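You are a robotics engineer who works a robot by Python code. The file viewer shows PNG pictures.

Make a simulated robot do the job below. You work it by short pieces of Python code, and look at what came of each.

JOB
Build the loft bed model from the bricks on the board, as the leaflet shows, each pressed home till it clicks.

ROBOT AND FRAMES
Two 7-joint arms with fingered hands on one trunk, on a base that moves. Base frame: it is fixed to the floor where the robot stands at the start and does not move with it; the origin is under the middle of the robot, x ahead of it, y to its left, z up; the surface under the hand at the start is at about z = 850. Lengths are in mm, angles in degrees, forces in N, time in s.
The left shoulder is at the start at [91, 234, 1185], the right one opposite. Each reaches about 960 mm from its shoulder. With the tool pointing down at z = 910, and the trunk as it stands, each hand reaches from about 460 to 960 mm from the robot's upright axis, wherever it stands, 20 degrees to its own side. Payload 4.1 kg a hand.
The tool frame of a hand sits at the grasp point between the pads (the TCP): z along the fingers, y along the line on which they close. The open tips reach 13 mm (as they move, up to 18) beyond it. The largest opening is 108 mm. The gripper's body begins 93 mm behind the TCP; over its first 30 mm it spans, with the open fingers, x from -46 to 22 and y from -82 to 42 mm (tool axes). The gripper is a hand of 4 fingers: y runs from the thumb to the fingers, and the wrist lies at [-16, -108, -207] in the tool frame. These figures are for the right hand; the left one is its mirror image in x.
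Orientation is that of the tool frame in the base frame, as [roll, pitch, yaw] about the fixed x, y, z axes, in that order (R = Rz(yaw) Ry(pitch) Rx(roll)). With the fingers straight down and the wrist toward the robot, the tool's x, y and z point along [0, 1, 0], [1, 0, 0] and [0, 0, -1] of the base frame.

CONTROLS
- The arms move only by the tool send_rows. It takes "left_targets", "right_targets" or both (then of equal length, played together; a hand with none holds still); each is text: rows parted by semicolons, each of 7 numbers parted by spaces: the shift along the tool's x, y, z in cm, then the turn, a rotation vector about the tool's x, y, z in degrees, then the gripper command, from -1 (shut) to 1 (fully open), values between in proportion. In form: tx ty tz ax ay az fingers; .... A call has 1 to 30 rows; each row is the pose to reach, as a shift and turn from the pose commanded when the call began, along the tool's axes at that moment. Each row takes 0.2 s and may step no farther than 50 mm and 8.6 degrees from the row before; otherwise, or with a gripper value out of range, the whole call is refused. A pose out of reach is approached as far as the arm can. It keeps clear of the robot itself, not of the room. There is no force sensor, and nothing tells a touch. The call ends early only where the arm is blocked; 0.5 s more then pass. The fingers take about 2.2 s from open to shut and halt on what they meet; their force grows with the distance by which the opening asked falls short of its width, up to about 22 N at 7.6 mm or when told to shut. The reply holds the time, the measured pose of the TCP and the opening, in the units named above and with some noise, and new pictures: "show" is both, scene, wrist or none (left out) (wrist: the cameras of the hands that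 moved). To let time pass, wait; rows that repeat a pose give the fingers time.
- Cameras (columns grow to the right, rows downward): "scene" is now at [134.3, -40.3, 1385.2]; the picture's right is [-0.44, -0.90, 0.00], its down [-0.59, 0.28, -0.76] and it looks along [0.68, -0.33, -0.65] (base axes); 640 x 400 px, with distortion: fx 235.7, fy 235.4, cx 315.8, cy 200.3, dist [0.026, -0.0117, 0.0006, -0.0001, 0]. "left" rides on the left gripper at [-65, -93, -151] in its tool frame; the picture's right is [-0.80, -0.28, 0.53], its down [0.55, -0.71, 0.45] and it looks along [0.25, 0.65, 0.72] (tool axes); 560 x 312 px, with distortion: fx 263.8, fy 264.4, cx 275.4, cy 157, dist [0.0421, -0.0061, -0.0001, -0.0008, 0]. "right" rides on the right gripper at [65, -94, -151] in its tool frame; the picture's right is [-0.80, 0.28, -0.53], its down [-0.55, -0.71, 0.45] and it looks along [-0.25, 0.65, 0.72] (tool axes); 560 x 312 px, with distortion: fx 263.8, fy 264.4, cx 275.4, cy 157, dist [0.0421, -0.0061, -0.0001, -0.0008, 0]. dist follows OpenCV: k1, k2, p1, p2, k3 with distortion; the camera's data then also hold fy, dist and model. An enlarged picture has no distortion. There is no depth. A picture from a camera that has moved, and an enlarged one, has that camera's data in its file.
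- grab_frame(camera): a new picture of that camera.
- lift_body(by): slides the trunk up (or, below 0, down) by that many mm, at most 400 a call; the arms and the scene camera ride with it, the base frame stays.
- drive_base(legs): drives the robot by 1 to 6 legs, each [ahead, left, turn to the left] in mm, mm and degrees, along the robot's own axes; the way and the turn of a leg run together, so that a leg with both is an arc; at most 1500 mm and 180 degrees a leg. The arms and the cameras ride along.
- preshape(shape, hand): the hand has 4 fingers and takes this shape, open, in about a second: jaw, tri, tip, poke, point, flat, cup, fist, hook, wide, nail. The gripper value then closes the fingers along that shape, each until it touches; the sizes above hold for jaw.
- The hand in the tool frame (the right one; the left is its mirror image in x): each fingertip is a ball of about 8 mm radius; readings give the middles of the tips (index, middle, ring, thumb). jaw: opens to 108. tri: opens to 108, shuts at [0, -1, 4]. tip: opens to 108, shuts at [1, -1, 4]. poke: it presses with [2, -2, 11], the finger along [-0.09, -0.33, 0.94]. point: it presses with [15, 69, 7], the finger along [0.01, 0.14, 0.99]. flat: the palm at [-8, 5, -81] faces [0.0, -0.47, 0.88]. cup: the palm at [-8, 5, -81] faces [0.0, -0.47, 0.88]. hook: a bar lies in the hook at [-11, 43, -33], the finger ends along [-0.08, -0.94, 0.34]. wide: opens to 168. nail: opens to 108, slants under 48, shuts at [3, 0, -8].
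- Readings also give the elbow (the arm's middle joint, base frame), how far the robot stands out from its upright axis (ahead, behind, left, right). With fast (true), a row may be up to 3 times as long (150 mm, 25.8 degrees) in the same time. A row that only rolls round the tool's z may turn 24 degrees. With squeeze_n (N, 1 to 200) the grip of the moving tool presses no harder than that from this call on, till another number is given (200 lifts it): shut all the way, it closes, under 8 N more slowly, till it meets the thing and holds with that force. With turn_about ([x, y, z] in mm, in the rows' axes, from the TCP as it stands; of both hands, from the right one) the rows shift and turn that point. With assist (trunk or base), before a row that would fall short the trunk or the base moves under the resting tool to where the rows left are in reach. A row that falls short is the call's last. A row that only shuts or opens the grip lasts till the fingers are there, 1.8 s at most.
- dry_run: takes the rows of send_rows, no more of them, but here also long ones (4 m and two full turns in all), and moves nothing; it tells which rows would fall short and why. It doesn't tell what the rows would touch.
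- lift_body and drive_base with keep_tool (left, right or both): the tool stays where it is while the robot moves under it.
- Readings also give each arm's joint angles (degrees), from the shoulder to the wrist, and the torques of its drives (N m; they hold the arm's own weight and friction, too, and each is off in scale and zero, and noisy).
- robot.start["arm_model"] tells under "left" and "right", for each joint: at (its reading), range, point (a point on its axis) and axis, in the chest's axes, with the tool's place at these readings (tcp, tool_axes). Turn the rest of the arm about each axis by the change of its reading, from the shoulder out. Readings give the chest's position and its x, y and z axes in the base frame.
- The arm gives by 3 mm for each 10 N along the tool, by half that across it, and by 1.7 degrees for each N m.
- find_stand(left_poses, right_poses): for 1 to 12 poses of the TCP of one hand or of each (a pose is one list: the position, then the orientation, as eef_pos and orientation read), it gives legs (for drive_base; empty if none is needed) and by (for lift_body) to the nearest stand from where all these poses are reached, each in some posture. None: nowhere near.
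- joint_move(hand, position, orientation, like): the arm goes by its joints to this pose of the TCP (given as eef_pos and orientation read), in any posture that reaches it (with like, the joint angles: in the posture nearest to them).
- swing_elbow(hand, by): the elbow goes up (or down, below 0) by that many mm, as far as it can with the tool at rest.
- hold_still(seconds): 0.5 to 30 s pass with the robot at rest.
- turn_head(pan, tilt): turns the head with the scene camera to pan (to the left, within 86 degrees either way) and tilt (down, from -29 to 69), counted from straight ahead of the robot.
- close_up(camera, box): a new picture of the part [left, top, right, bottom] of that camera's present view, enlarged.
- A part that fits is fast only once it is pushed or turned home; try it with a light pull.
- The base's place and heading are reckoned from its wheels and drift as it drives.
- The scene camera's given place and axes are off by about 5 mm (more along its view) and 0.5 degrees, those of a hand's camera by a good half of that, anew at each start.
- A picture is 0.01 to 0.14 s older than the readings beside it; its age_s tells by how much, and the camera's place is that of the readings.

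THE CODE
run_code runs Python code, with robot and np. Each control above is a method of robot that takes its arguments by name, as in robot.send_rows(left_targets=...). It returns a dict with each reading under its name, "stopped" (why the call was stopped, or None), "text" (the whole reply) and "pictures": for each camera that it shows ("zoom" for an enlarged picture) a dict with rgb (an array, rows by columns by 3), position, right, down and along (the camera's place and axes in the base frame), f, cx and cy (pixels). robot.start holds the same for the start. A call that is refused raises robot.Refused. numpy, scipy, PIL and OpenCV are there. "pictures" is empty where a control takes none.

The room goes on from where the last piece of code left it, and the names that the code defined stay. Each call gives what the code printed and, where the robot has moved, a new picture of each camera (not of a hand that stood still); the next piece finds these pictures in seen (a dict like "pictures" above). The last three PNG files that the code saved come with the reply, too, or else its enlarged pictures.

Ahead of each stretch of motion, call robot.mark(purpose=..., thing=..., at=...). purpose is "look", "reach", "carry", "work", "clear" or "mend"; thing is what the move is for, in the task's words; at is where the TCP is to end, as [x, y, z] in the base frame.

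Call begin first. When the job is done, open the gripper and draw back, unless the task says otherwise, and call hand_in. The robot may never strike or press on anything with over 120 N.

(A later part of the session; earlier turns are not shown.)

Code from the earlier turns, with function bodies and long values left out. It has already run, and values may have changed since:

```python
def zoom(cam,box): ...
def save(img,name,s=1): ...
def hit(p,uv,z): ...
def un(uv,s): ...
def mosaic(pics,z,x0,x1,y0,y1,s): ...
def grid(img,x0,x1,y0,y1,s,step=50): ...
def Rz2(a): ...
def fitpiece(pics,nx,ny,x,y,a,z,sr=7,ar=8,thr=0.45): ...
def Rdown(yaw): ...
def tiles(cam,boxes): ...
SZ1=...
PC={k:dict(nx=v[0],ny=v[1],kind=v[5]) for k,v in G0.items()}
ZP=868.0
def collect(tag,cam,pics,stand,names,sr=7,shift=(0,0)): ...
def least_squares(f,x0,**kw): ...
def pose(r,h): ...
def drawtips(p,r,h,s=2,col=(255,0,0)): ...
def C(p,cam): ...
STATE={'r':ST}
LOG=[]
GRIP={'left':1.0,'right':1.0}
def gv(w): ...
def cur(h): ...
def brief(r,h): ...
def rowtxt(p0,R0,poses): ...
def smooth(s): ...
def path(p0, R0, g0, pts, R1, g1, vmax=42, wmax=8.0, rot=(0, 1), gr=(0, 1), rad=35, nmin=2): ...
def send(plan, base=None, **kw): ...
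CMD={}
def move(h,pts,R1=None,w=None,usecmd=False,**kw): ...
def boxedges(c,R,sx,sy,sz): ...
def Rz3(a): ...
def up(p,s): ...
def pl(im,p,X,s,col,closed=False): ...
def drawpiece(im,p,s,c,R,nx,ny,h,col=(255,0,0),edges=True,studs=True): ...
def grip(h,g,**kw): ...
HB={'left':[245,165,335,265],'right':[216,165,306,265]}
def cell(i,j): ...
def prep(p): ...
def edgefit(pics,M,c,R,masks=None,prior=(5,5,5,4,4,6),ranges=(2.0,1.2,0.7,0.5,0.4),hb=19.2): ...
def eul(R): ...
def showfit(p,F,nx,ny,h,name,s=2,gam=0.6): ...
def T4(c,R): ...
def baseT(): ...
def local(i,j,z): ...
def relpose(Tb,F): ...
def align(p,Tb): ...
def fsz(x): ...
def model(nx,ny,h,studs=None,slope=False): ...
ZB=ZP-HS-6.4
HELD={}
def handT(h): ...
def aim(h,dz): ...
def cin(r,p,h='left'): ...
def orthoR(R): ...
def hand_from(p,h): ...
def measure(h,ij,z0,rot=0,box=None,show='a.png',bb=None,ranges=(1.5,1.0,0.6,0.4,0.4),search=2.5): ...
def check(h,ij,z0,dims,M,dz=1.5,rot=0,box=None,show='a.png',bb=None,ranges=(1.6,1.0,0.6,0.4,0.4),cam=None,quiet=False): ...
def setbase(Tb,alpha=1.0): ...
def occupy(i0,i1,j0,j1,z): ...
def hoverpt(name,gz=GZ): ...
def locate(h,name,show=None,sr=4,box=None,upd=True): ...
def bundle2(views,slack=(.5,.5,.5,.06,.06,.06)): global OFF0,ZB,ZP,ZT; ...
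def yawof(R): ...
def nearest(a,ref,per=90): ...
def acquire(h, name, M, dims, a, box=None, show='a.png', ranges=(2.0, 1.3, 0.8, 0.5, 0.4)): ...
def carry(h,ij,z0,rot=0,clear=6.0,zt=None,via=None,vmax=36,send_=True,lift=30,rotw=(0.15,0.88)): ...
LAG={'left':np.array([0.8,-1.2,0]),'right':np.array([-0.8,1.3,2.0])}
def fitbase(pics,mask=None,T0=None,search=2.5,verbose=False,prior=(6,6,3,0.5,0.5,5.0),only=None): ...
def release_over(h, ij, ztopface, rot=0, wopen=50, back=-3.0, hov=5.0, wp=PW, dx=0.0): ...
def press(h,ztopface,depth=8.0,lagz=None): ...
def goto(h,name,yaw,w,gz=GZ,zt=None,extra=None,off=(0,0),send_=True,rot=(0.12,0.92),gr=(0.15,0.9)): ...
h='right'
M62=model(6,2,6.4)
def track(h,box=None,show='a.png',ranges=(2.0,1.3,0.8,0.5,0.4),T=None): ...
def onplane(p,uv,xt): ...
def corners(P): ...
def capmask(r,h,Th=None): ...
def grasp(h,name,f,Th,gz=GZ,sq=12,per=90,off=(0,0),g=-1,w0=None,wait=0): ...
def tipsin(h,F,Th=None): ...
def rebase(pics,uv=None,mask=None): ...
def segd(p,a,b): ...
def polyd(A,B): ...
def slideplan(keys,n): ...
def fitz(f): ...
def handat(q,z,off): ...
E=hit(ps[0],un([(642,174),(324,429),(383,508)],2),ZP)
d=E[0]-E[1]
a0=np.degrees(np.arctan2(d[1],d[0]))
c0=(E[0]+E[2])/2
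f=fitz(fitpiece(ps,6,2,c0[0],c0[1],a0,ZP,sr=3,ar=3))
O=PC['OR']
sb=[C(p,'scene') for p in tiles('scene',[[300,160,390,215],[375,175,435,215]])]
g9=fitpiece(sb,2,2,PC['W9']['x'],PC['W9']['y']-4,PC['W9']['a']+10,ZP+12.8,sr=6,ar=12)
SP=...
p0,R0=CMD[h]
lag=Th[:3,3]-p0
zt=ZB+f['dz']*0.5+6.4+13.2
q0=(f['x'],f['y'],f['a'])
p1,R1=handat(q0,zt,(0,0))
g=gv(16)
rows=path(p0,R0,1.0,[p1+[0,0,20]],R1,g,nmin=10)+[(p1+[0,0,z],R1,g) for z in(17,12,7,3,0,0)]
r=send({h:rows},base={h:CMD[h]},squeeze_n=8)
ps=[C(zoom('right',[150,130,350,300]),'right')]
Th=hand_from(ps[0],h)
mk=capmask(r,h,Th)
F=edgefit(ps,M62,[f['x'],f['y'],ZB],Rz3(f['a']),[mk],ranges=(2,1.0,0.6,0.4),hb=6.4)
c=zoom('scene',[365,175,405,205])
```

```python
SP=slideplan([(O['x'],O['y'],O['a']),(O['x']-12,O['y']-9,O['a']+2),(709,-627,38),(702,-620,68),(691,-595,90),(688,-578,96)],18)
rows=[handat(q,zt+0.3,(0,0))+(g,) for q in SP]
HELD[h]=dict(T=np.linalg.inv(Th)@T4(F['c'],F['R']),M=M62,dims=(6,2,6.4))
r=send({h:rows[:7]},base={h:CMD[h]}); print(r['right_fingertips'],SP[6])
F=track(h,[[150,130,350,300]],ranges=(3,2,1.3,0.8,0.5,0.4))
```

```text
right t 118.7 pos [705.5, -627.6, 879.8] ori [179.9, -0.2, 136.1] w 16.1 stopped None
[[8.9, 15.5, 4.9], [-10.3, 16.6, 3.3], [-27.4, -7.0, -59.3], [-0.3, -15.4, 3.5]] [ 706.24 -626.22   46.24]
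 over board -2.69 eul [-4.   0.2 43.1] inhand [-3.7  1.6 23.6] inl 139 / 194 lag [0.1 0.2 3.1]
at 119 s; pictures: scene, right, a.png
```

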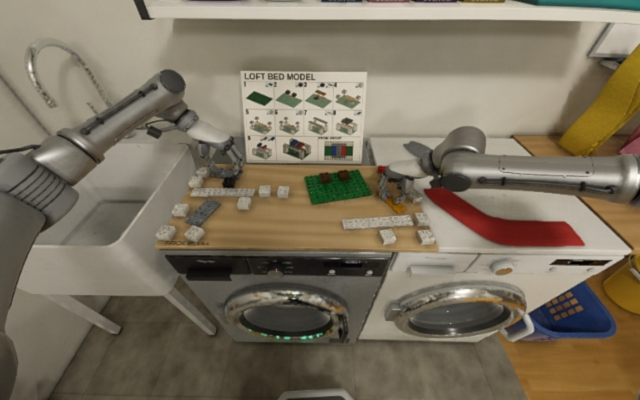

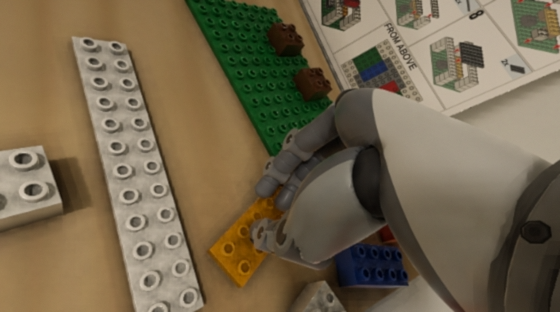

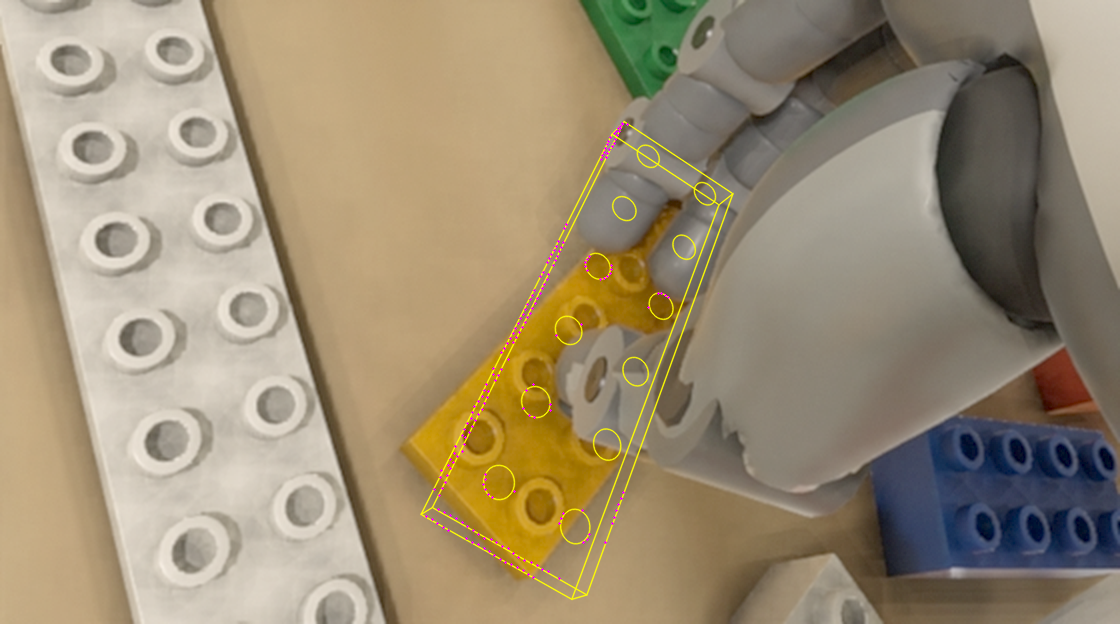

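```python
ps=[C(zoom('right',[150,130,350,300]),'right')]; Th=hand_from(ps[0],h); mk=capmask(STATE['r'],h,Th)
E=hit(ps[0],un([(631,269),(478,436),(541,503)],2),ZP); d=E[0]-E[1]; a0=np.degrees(np.arctan2(d[1],d[0])); c0=(E[1]+E[2])[:2]/2+Rz2(a0)@[40,0]; print(np.linalg.norm(d))
F=edgefit(ps,M62,[c0[0],c0[1],ZB],Rz3(a0),[mk],ranges=(2,1.0,0.6,0.4),hb=6.4,prior=(5,5,3,0.5,0.5,5)); print(F['c'],eul(F['R']),F['inl'],F['n'],tipsin(h,F)); showfit(ps[0],F,6,2,6.4,'a.png')
O.update(x=F['c'][0],y=F['c'][1],a=eul(F['R'])[2])
for k in('W9','BLUE','BASE','LP2','W10'): print(k,((corners(PC[k])-[O['x'],O['y']])@Rz2(O['a'])).round(0).tolist())
```

```text
48.15887604730902
[ 714.14 -631.06  858.8 ] [-1.09 -0.75 26.44] 228 266 [array([ 7. , 19.6, 19. ]), array([-19. ,   0.5,  20.2])]
W9 [[-44.0, -83.0], [-12.0, -88.0], [-8.0, -56.0], [-40.0, -52.0]]
BLUE [[11.0, -81.0], [54.0, -128.0], [78.0, -106.0], [34.0, -59.0]]
BASE [[46.0, 31.0], [169.0, -5.0], [224.0, 179.0], [101.0, 215.0]]
LP2 [[-101.0, 8.0], [-72.0, -5.0], [6.0, 171.0], [-23.0, 184.0]]
W10 [[-122.0, -28.0], [-93.0, -42.0], [-80.0, -13.0], [-109.0, 1.0]]
at 119 s; pictures: a.png
```

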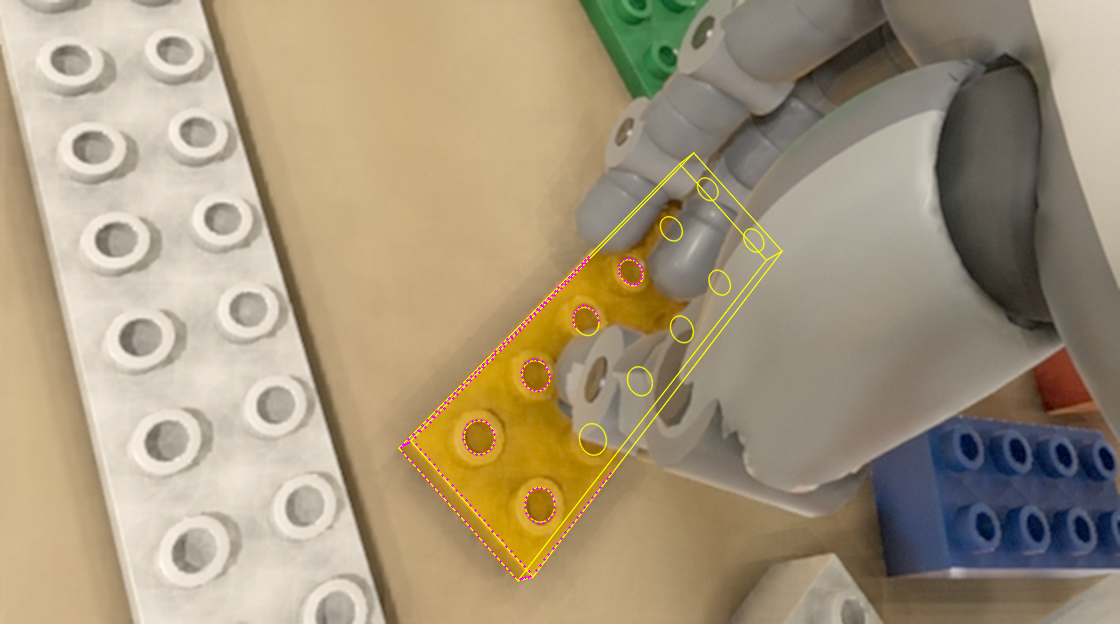

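```python
p0,R0=CMD[h]; robot.mark(purpose='mend',thing='orange plate',at=[O['x'],O['y'],ZB+12])
Rg=Rdown(O['a']); tg=np.array([O['x'],O['y'],ZB+42])+Rg@[2.5,0,0]-LAG[h]
rows=[(p0+[0,0,z],R0,GRIP[h]) for z in(3,9)]+path(p0+[0,0,9],R0,GRIP[h],[tg],Rg,gv(105),nmin=9)+[(tg,Rg,gv(105))]
r=send({h:rows},base={h:CMD[h]},squeeze_n=8); print(r['right_fingertips'])
f,Th,ps=locate('right','OR','a.png',box=[[150,140,350,310]],sr=5); f=fitz(f); print({k:round(float(v),2) for k,v in f.items() if k!='obs'})
```

```text
right t 121.5 pos [713.9, -629.7, 902.0] ori [-179.8, -0.3, 116.6] w 90.3 stopped None
[[9.3, 52.0, 3.8], [-8.5, 52.3, 3.5], [-27.4, -7.0, -59.3], [-6.2, -51.7, 3.1]]
 locate OR [-2.42  0.88  0.33 12.    0.2   0.75] lag [-0.9  1.4  3.1] read [0.1 0.6 0.6]
{'x': 710.97, 'y': -630.07, 'a': 26.77, 'z': 871.56, 'n': 12.0, 'rms': 0.2, 'nx': 6.0, 'ny': 2.0, 'sc': 0.75, 'dz': 1.26}
at 122 s; pictures: scene, right, a.png
```

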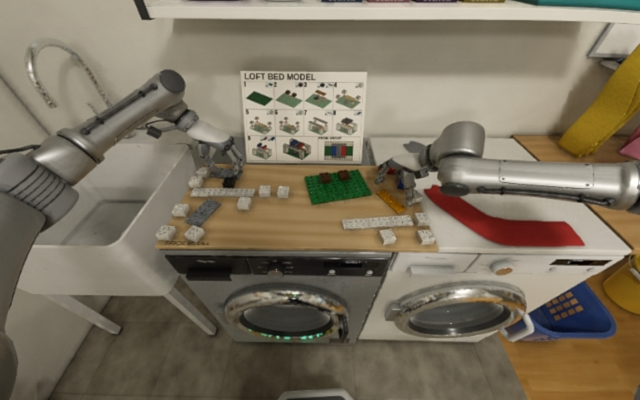

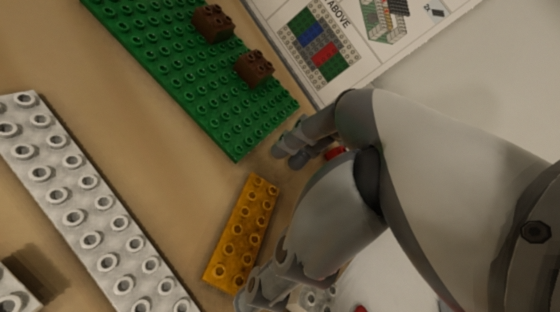

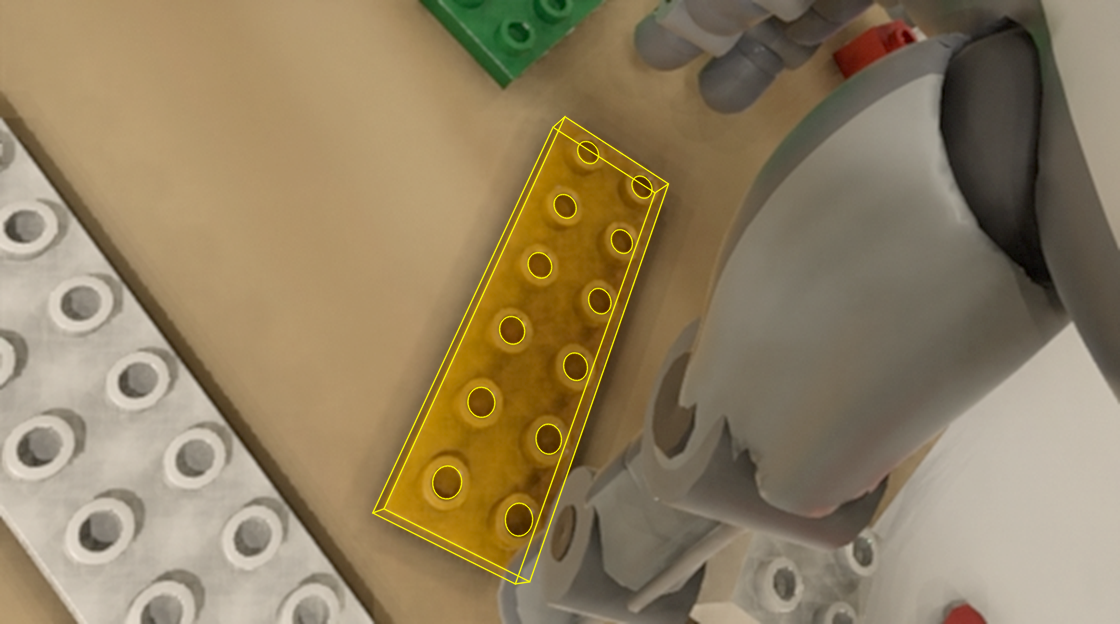

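```python
r=grasp(h,'OR',f,Th,gz=11.5+f['dz'],sq=6,off=(2.5,0),g=gv(91),wait=1)
F,Th=acquire(h,'OR',M62,(6,2,6.4),f['a'],box=[[150,120,350,300]]); print(tipsin(h,F),r['right_joint torques'],LOG[-2]['right_joint torques'])
c=zoom('scene',[362,178,412,212]); save((255*(c['rgb']/255.)**0.7).astype(np.uint8),'b.png',1.8)
```

```text
right t 124.1 pos [709.7, -627.5, 875.4] ori [-179.9, -0.1, 116.6] w 92.9 stopped None
[[7.9, 53.2, 5.9], [-8.9, 53.1, 4.2], [-27.1, -8.4, -60.8], [-6.9, -53.1, 2.3]]
 gripped: z -0.91 tilt [ 0.4 -0.6  0.9] inhand [-3.9  0.2 15.6] inl 461 / 488 lag [0.  1.8 5. ]
[array([53.3, 10.9,  9.1]), array([-53.2,  -1.9,  13.9])] [16.63, 8.19, 7.54, 1.84, -0.68, 0.27, -0.04] [20.49, 8.56, 10.29, 1.85, -1.12, 0.76, 0.0]
at 124 s; pictures: scene, right, a.png, b.png
```

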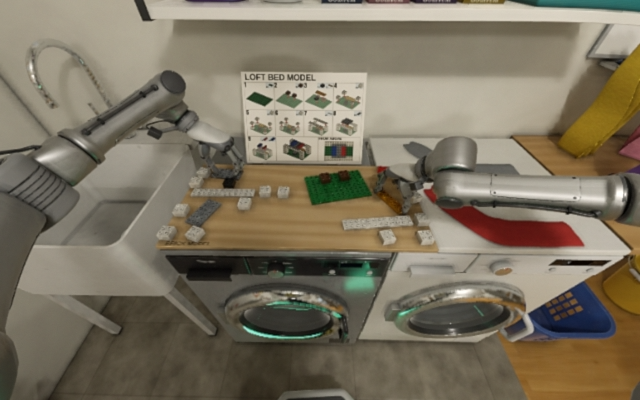

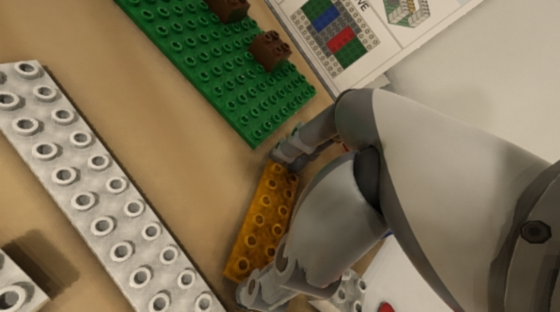

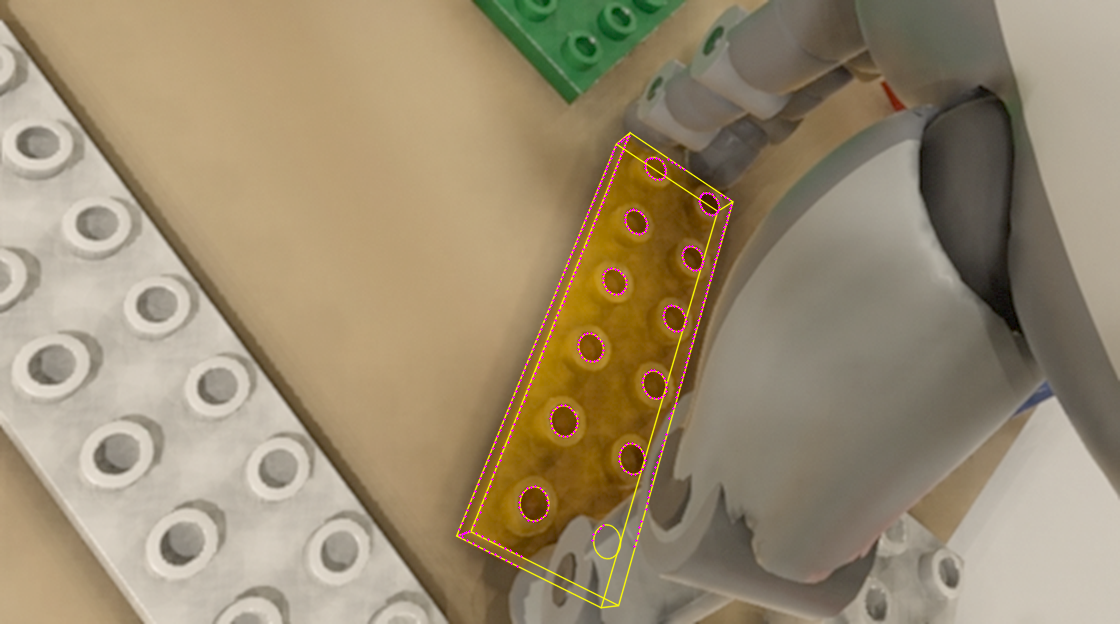

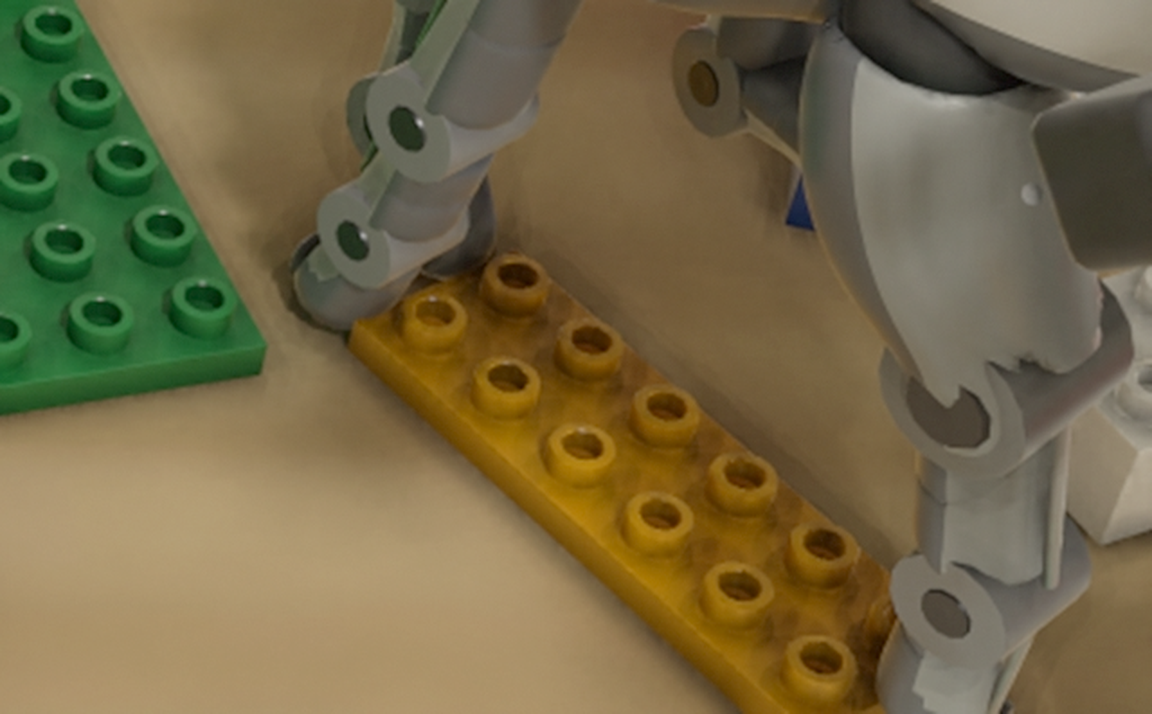

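```python
p0,R0=CMD[h]; g=GRIP[h]
r=send({h:[(p0+[0,0,z],R0,g) for z in(2,4,7,10)]},base={h:CMD[h]}); print(r['right_fingertips'])
ps=[C(zoom('right',[150,120,350,300]),'right')]; Th=hand_from(ps[0],h); mk=capmask(r,h,Th)
for nm,T0 in(('held',Th@HELD[h]['T']),('left',T4(F['c'],F['R']))):
    G=edgefit(ps,M62,T0[:3,3],T0[:3,:3],[mk],ranges=(2,1.3,0.8,0.5,0.4),hb=6.4); print(nm,G['c'][2]-ZB,eul(G['R']),(np.linalg.inv(Th)@np.r_[G['c'],1])[:3],G['inl'],G['n'])
    if nm=='held': showfit(ps[0],G,6,2,6.4,'a.png')
c=zoom('scene',[362,178,412,212]); save((255*(c['rgb']/255.)**0.7).astype(np.uint8),'b.png',1.8)
```

```text
right t 125.4 pos [709.1, -629.5, 882.8] ori [180.0, -0.2, 116.6] w 91.9 stopped None
[[8.6, 53.4, 4.7], [-9.2, 51.7, 3.3], [-26.6, -7.7, -62.2], [-5.7, -50.9, 2.4]]
held 4.015232051141425 [ 7.98 -4.43 29.71] [-3.96  1.46 17.94] 260 342
left -0.9250742946292121 [ 0.25 -0.4  28.36] [-3.96  0.45 22.87] 480 502
at 125 s; pictures: scene, right, a.png, b.png
```

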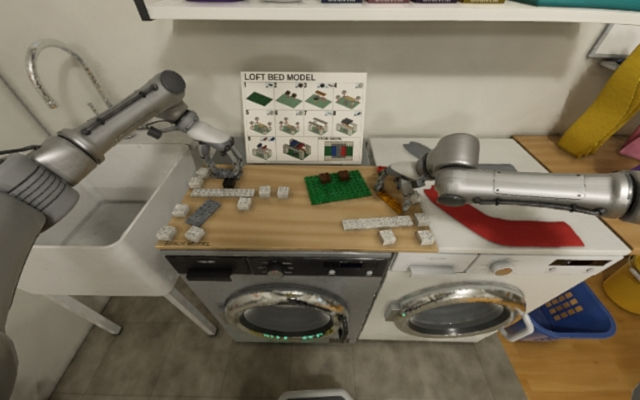

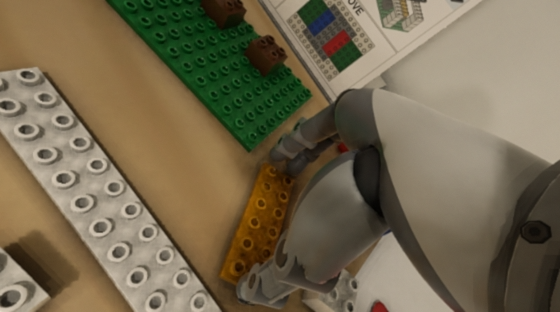

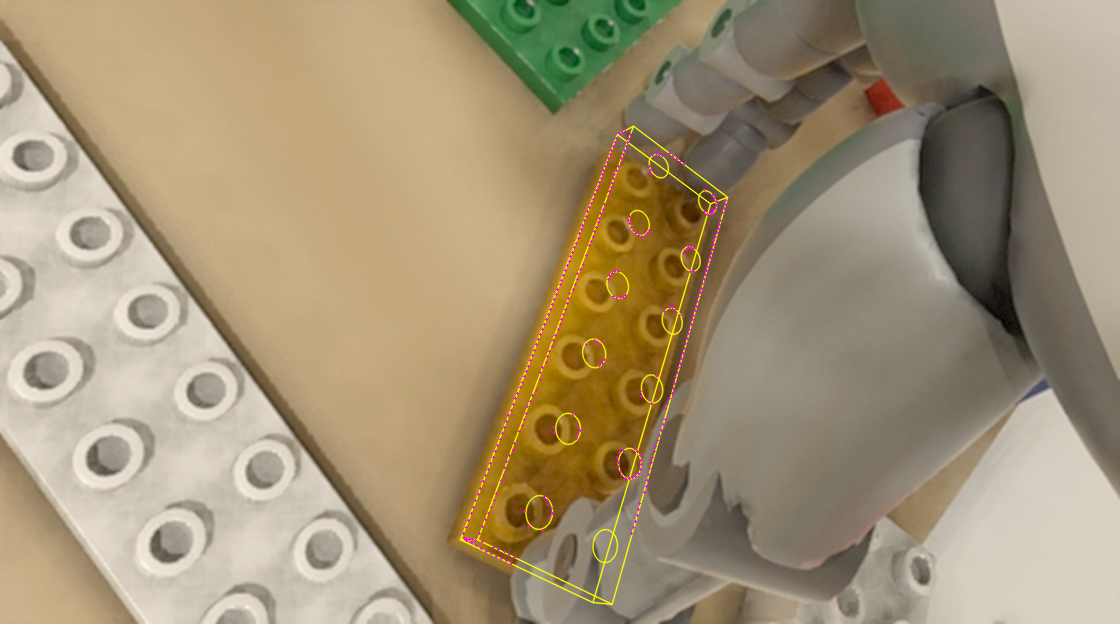

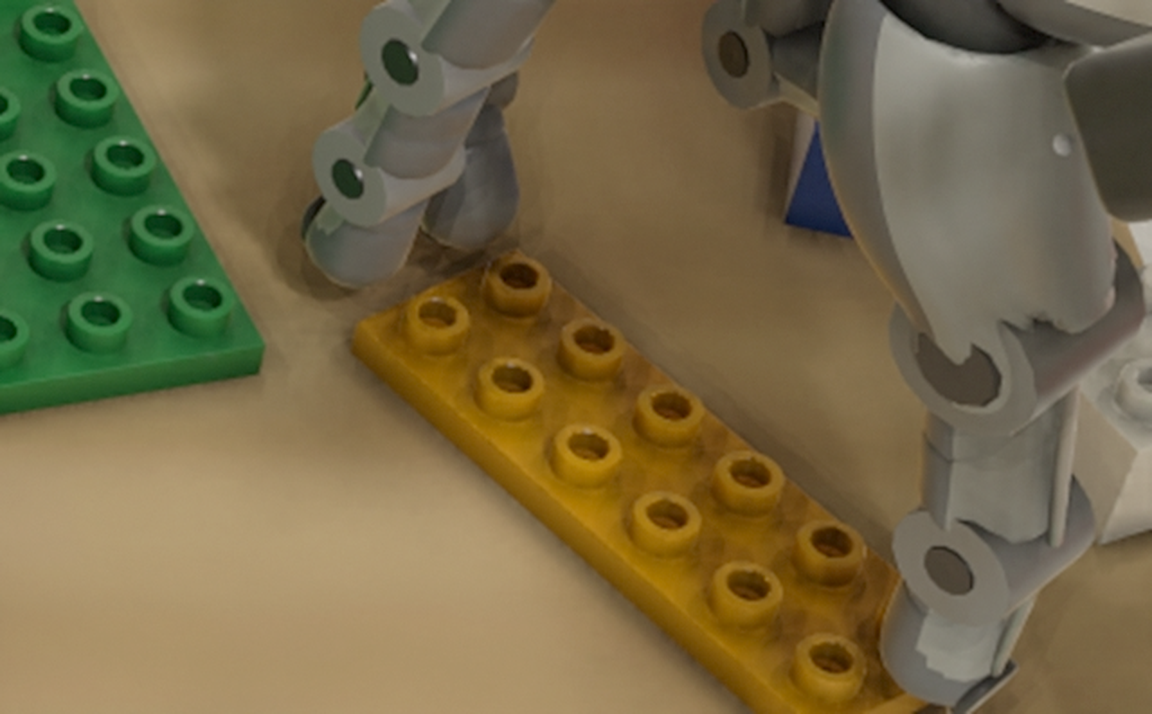

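```python
O.update(x=G['c'][0],y=G['c'][1],a=eul(G['R'])[2])
sb=[C(p,'scene') for p in tiles('scene',[[362,178,432,222]])]
g_=fitpiece(sb,6,2,O['x'],O['y'],O['a'],ZP,sr=3,ar=2); print({k:round(float(v),2) for k,v in g_.items() if k!='obs'}); O.update(x=g_['x'],y=g_['y'],a=g_['a'])
for k in('W9','BLUE','BASE','LP2'): print(k,((corners(PC[k])-[O['x'],O['y']])@Rz2(O['a'])).round(0).tolist())
p0,R0=CMD[h]; yaw=O['a']+90; robot.mark(purpose='mend',thing='orange plate',at=[O['x'],O['y'],ZB+3])
tg=np.array([O['x'],O['y'],905])-LAG[h]
rows=[(p0+[0,0,8],R0,GRIP[h])]+path(p0+[0,0,8],R0,GRIP[h],[np.r_[p0[:2],908],tg],Rdown(yaw),GRIP[h],rot=(0.25,1),rad=5)
print(robot.dry_run(right_targets=rowtxt(p0,R0,rows))['text'])
```

```text
{'x': 711.66, 'y': -632.85, 'a': 28.31, 'z': 871.56, 'n': 11.0, 'rms': 0.11, 'nx': 6.0, 'ny': 2.0, 'sc': 0.68}
W9 [[-44.0, -82.0], [-12.0, -87.0], [-7.0, -55.0], [-38.0, -50.0]]
BLUE [[11.0, -81.0], [53.0, -129.0], [77.0, -108.0], [35.0, -60.0]]
BASE [[51.0, 30.0], [172.0, -10.0], [233.0, 172.0], [111.0, 212.0]]
LP2 [[-98.0, 12.0], [-69.0, -2.0], [15.0, 171.0], [-14.0, 185.0]]
every row is in reach
right fingertips at the last pose, as now bent (base frame): [[678.0, -591.0, 900.0], [695.0, -583.0, 901.0], [739.0, -628.0, 967.0], [741.0, -675.0, 902.0]]
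at 125 s; pictures: scene, 301_zoom.png
```

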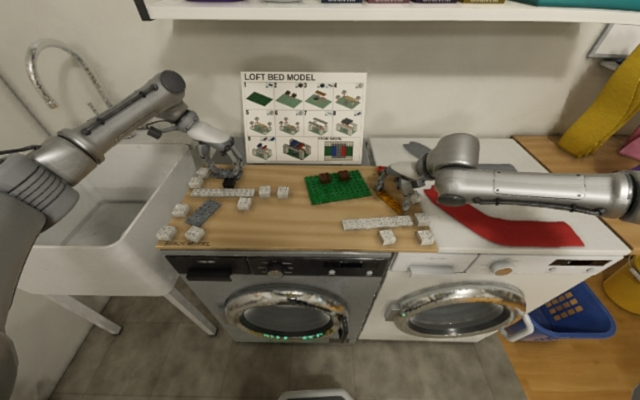

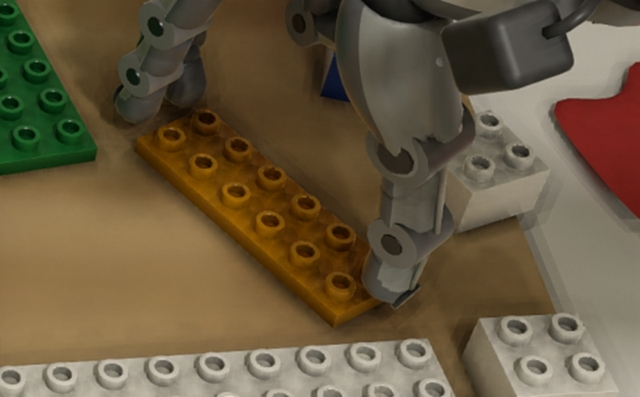

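```python
yaw=O['a']-90
rows=[(p0+[0,0,8],R0,GRIP[h])]+path(p0+[0,0,8],R0,GRIP[h],[np.r_[p0[:2],908],tg],Rdown(yaw),GRIP[h],rot=(0.25,1),rad=5)
print(robot.dry_run(right_targets=rowtxt(p0,R0,rows+[(tg+[0,0,-42],Rdown(yaw),0)]))['text']); print(STATE['r']['right_joint angles'])
```

```text
every row is in reach
right fingertips at the last pose, as now bent (base frame): [[745.0, -676.0, 858.0], [728.0, -683.0, 859.0], [684.0, -639.0, 925.0], [682.0, -591.0, 860.0]]
[60.0, 72.2, -75.2, 120.0, 49.6, -46.2, 50.0]
at 125 s; pictures: scene
```

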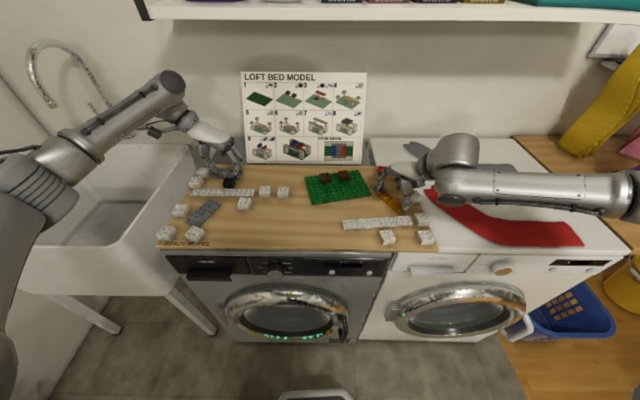

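```python
r=send({h:rows},base={h:CMD[h]})
r=robot.preshape(shape='nail',hand=h); STATE['r']=r; GRIP[h]=1.0
p0,R0=CMD[h]; r=send({h:[(p0,R0,gv(41)),(p0+[0,0,-6],R0,gv(41)),(p0+[0,0,-14],R0,gv(41)),(p0+[0,0,-16],R0,gv(41))]},base={h:CMD[h]},squeeze_n=5); print(r['right_fingertips'])
f,Th,ps=locate('right','OR','a.png',box=[[160,145,350,290]],sr=5); f=fitz(f); print({k:round(float(v),2) for k,v in f.items() if k!='obs'})
```

```text
right t 129.7 pos [710.6, -632.9, 905.3] ori [179.9, 0.0, 28.4] w 88.9 stopped None
right t 133.3 pos [711.6, -633.9, 889.4] ori [179.9, 0.0, 28.4] w 41.9 stopped None
[[0.7, 27.9, -7.8], [-9.8, -3.9, -50.6], [-27.1, -8.0, -59.0], [-0.8, -28.3, -9.3]]
 locate OR [-2.34 -0.46 -0.11  7.    0.1   0.75] lag [-1.8  0.6  2.9] read [-0.9  0.5  2.4]
{'x': 709.29, 'y': -632.79, 'a': 28.21, 'z': 871.56, 'n': 7.0, 'rms': 0.1, 'nx': 6.0, 'ny': 2.0, 'sc': 0.75, 'dz': 0.86}
at 133 s; pictures: scene, right, a.png
```

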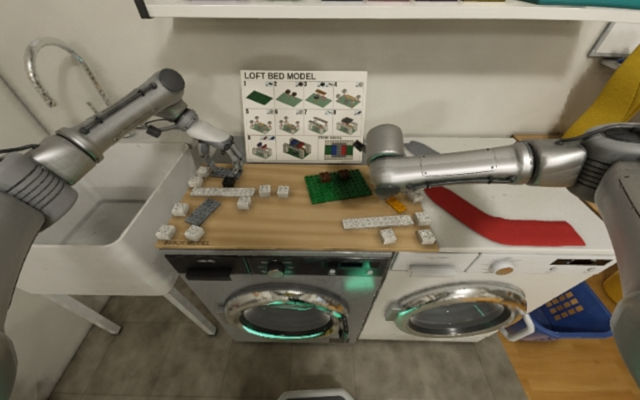

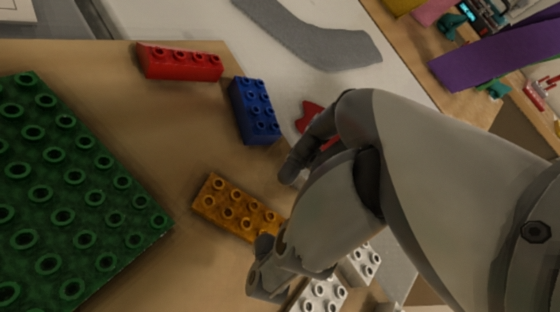

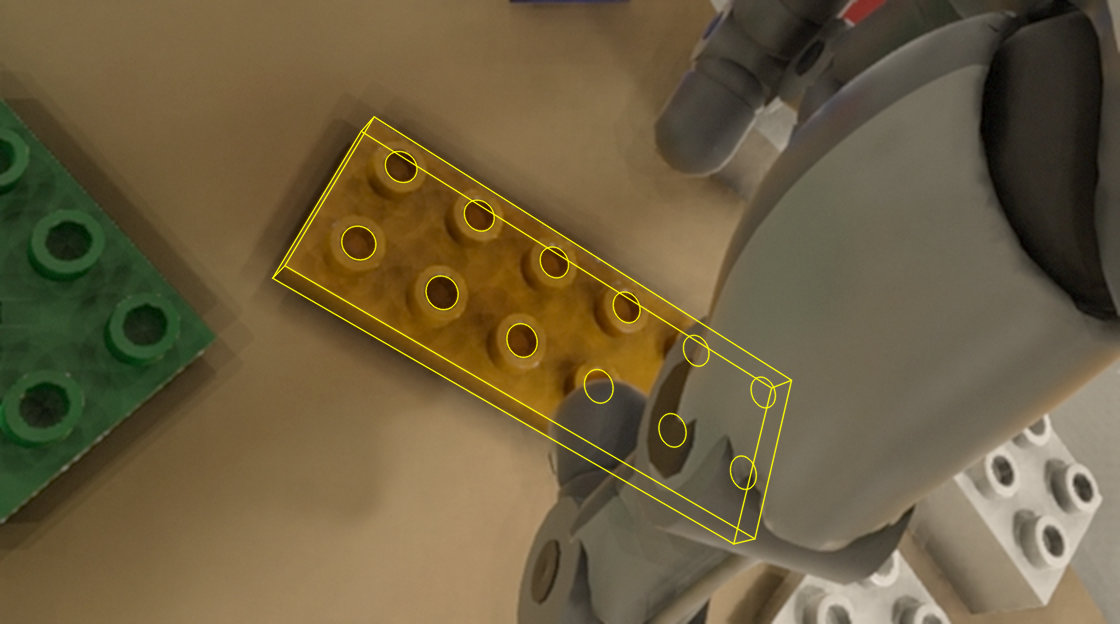

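```python
r=grasp(h,'OR',f,Th,gz=1.8+f['dz'],sq=3,off=(-0.7,-0.3),g=gv(28),wait=2); t1=r['clock']
F,Th=acquire(h,'OR',M62,(6,2,6.4),f['a'],box=[[170,130,350,270]]); print(tipsin(h,F),r['right_joint torques'],LOG[-2]['right_joint torques'])
```

```text
right t 135.6 pos [708.4, -633.3, 865.1] ori [-179.7, -0.3, 27.9] w 27.0 stopped None
[[2.0, 19.7, -8.3], [-8.2, -4.1, -55.4], [-26.8, -8.6, -63.9], [-0.2, -21.2, -9.9]]
 gripped: z -0.03 tilt [0.4 0.2 0.8] inhand [1.  0.7 3.1] inl 279 / 321 lag [-0.8  0.   3.3]
[array([  0.5, -19. ,  11.4]), array([-0.9, 22. , 12.9])] [21.97, 5.82, 8.8, 1.97, -1.0, 0.03, 0.03] [22.9, 6.22, 9.57, 1.57, -1.36, -0.39, 0.07]
at 136 s; pictures: scene, right, a.png
```

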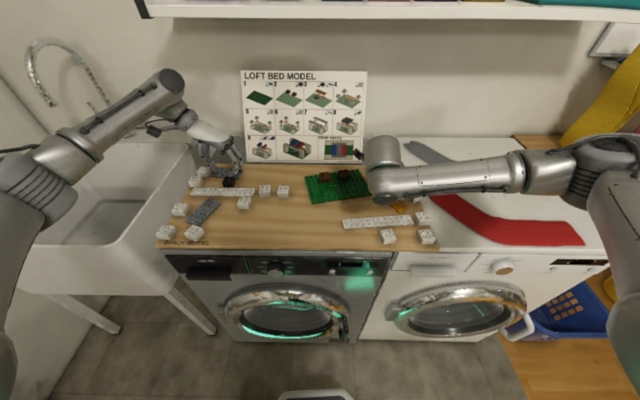

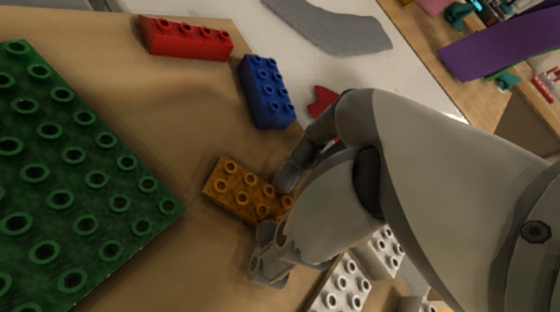

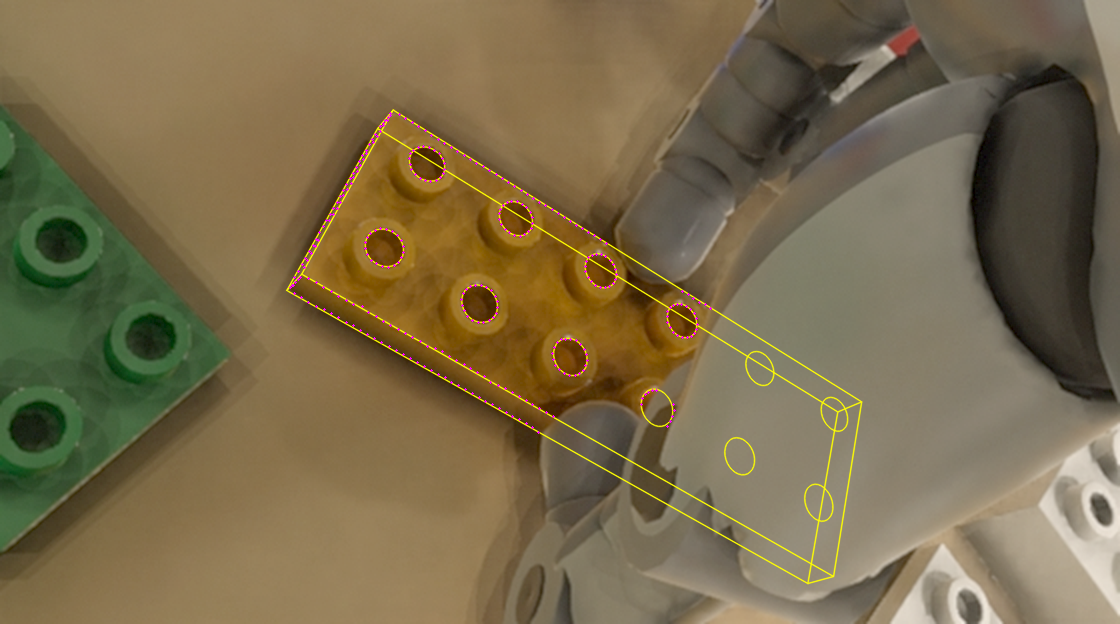

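```python
def lifttest(h,M,dims,box,zs=(2,5,8)):
    p0,R0=CMD[h]; g=GRIP[h]; Tl=hand_from(zoom(h,HB[h]),h)@HELD[h]['T']
    r=send({h:[(p0+[0,0,z],R0,g) for z in zs]},base={h:CMD[h]}); print(r[h+'_fingertips'])
    ps=[C(zoom(h,b),h) for b in box]; Th=hand_from(ps[0],h); mk=capmask(r,h,Th); out=[]
    for nm,T0 in(('held',Th@HELD[h]['T']),('left',Tl)):
        G=edgefit(ps,M,T0[:3,3],T0[:3,:3],[mk]*len(ps),ranges=(2.5,1.6,1.0,0.6,0.4),hb=dims[2]); print(nm,round(G['c'][2]-ZB,2),eul(G['R']),(np.linalg.inv(Th)@np.r_[G['c'],1])[:3],G['inl'],G['n']); out.append(G)
    G=max(out,key=lambda q:q['inl']); showfit(ps[0],G,*dims,'a.png'); return G,Th
G,Th=lifttest(h,M62,(6,2,6.4),[[170,130,350,270]])
```

```text
right t 136.5 pos [708.3, -631.4, 871.0] ori [-179.6, -0.3, 28.0] w 28.4 stopped None
[[1.6, 21.5, -8.0], [-9.4, -3.8, -50.8], [-26.3, -7.9, -60.1], [0.7, -22.3, -8.9]]
held 0.84 [-3.55 -0.03 29.7 ] [0.78 2.17 8.68] 234 326
left -0.05 [ 0.54  0.28 29.19] [0.52 1.68 9.57] 287 334
at 137 s; pictures: scene, right, a.png
```

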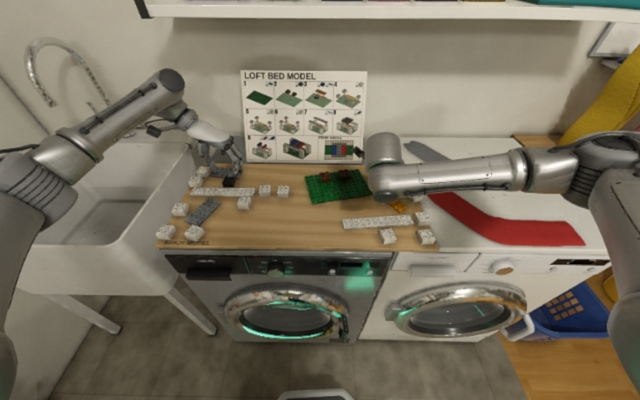

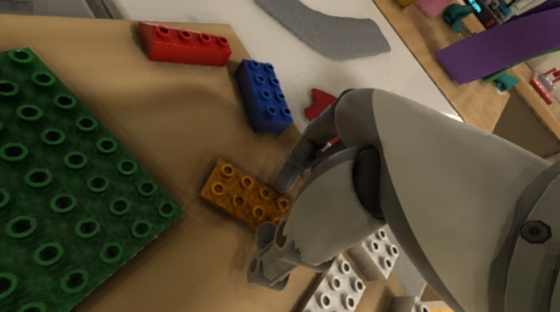

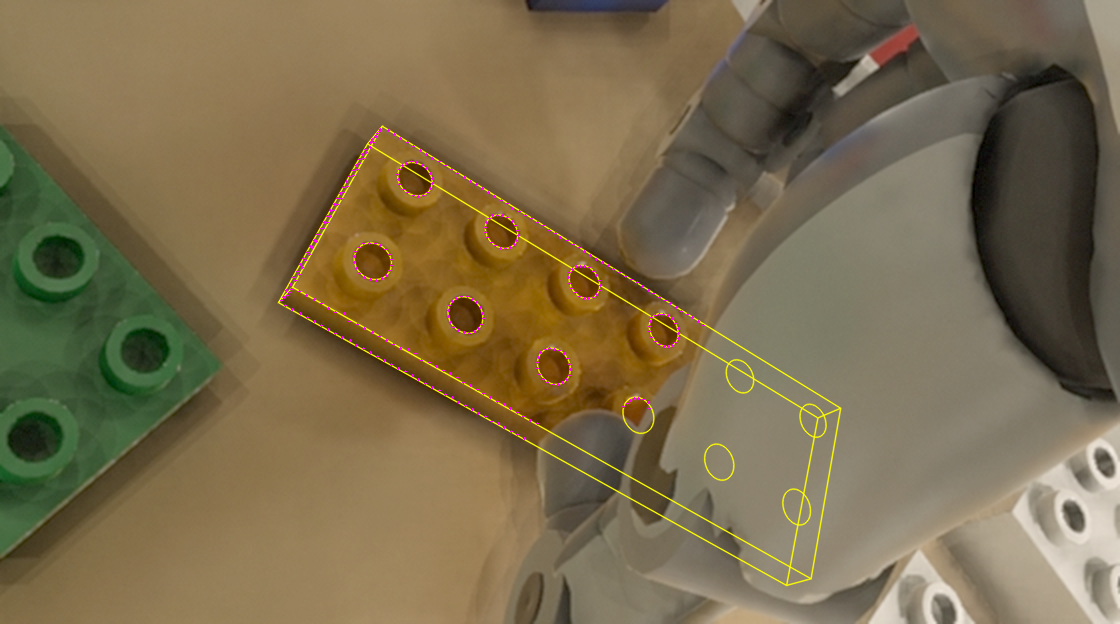

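```python
p0,R0=CMD[h]; g=gv(37); pd=p0+[0,0,-9.0]+Rdown(O['a']-90)@[0,0.8,0]
rows=[(p0,R0,g),(p0+[0,0,-4],R0,g),(pd+[0,0,1],R0,g),(pd,R0,g),(pd,R0,g),(pd,R0,-1),(pd,R0,-1),(pd,R0,-1)]
r=send({h:rows},base={h:CMD[h]},squeeze_n=6); print(r['right_fingertips'])
F,Th=acquire(h,'OR',M62,(6,2,6.4),f['a'],box=[[170,130,350,270]]); print(tipsin(h,F),r['right_joint torques'])
```

```text
right t 139.2 pos [709.5, -633.6, 865.2] ori [-179.8, -0.4, 27.9] w 18.5 stopped None
[[2.3, 14.9, -9.0], [-8.0, -3.8, -56.9], [-27.1, -7.2, -65.1], [1.9, -13.0, -10.6]]
 gripped: z 0.63 tilt [0.6 0.1 0. ] inhand [ 0.9 -2.8  4.1] inl 244 / 296 lag [-0.4  0.9  6. ]
[array([  1.3, -17.6,  13.3]), array([ 1. , 10.3, 14.6])] [19.96, 5.18, 7.44, 1.96, -0.74, 0.13, -0.13]
at 139 s; pictures: scene, right, a.png
```

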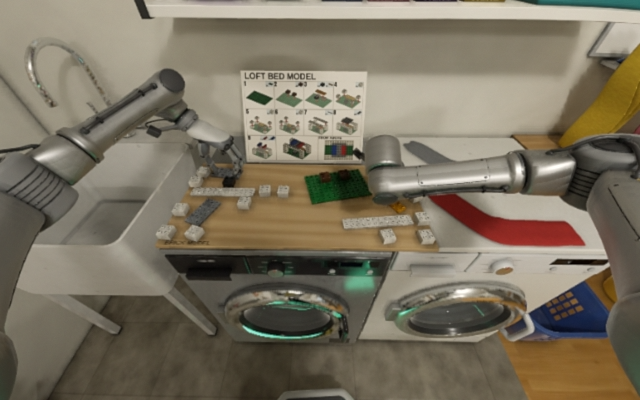

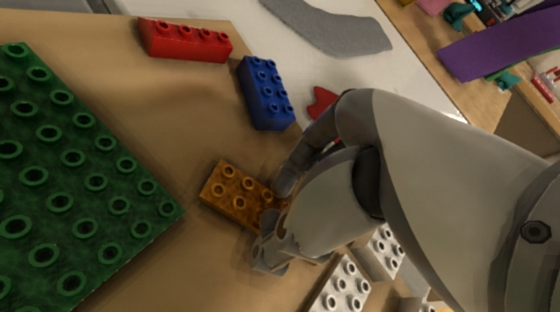

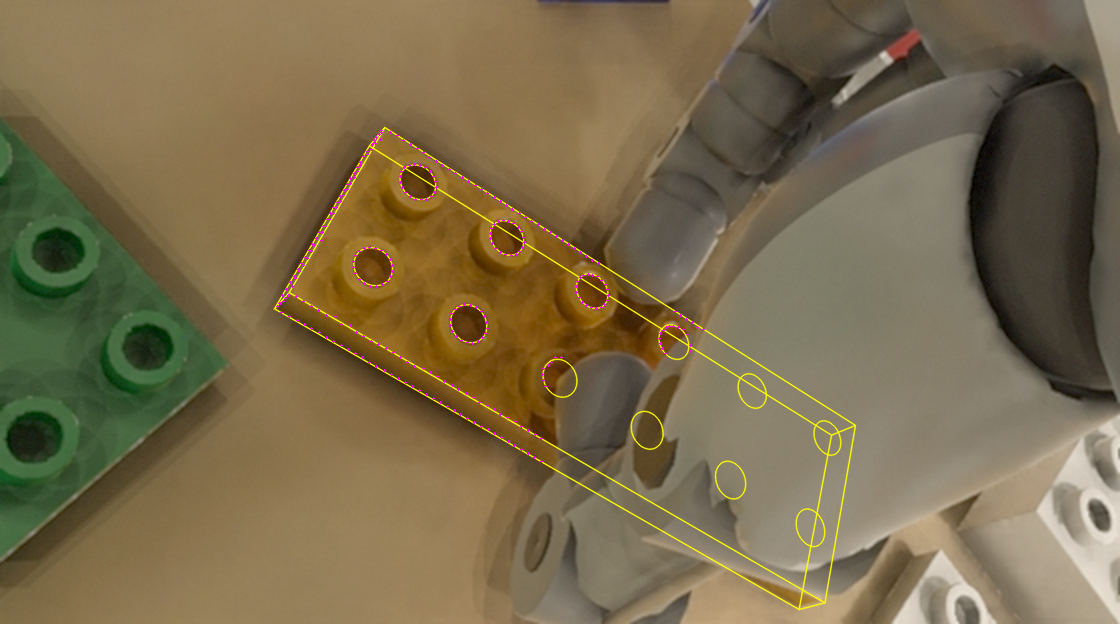

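```python
p0,R0=CMD[h]; g=gv(40)
rows=[(p0+[0,0,3],R0,g),(p0+[0,0,3],R0,g)]
tg=np.array([O['x'],O['y'],905])-LAG[h]
rows+=path(p0+[0,0,3],R0,g,[np.r_[p0[:2],900],tg],Rdown(O['a']),g,rot=(0.25,1),rad=5)
robot.mark(purpose='mend',thing='orange plate',at=[O['x'],O['y'],ZB+20])
r=send({h:rows},base={h:CMD[h]})
r=robot.preshape(shape='tip',hand=h); STATE['r']=r; GRIP[h]=1.0; print(r['right_fingertips'])
f,Th,ps=locate('right','OR','a.png',box=[[150,140,350,310]],sr=7); f=fitz(f); print({k:round(float(v),2) for k,v in f.items() if k!='obs'})
m=mosaic([C(p,'scene') for p in SZ1],ZB,500,900,-760,-560,2.5); save(grid(m,500,900,-760,-560,2.5,20),'b.png')
```

```text
right t 143.8 pos [709.4, -634.9, 906.1] ori [-180.0, 0.0, 118.2] w 40.8 stopped None
[[0.0, 60.1, 4.0], [-9.4, -3.9, -50.9], [-27.8, -7.3, -60.2], [-7.1, -58.4, 1.9]]
 locate OR [ 4.2   1.96  2.94 12.    0.1   0.75] lag [0.4 0.4 3. ] read [-0.9 -0.7  3. ]
{'x': 713.17, 'y': -630.8, 'a': 31.15, 'z': 871.56, 'n': 12.0, 'rms': 0.1, 'nx': 6.0, 'ny': 2.0, 'sc': 0.75, 'dz': 0.52}
at 145 s; pictures: scene, right, a.png, b.png
```

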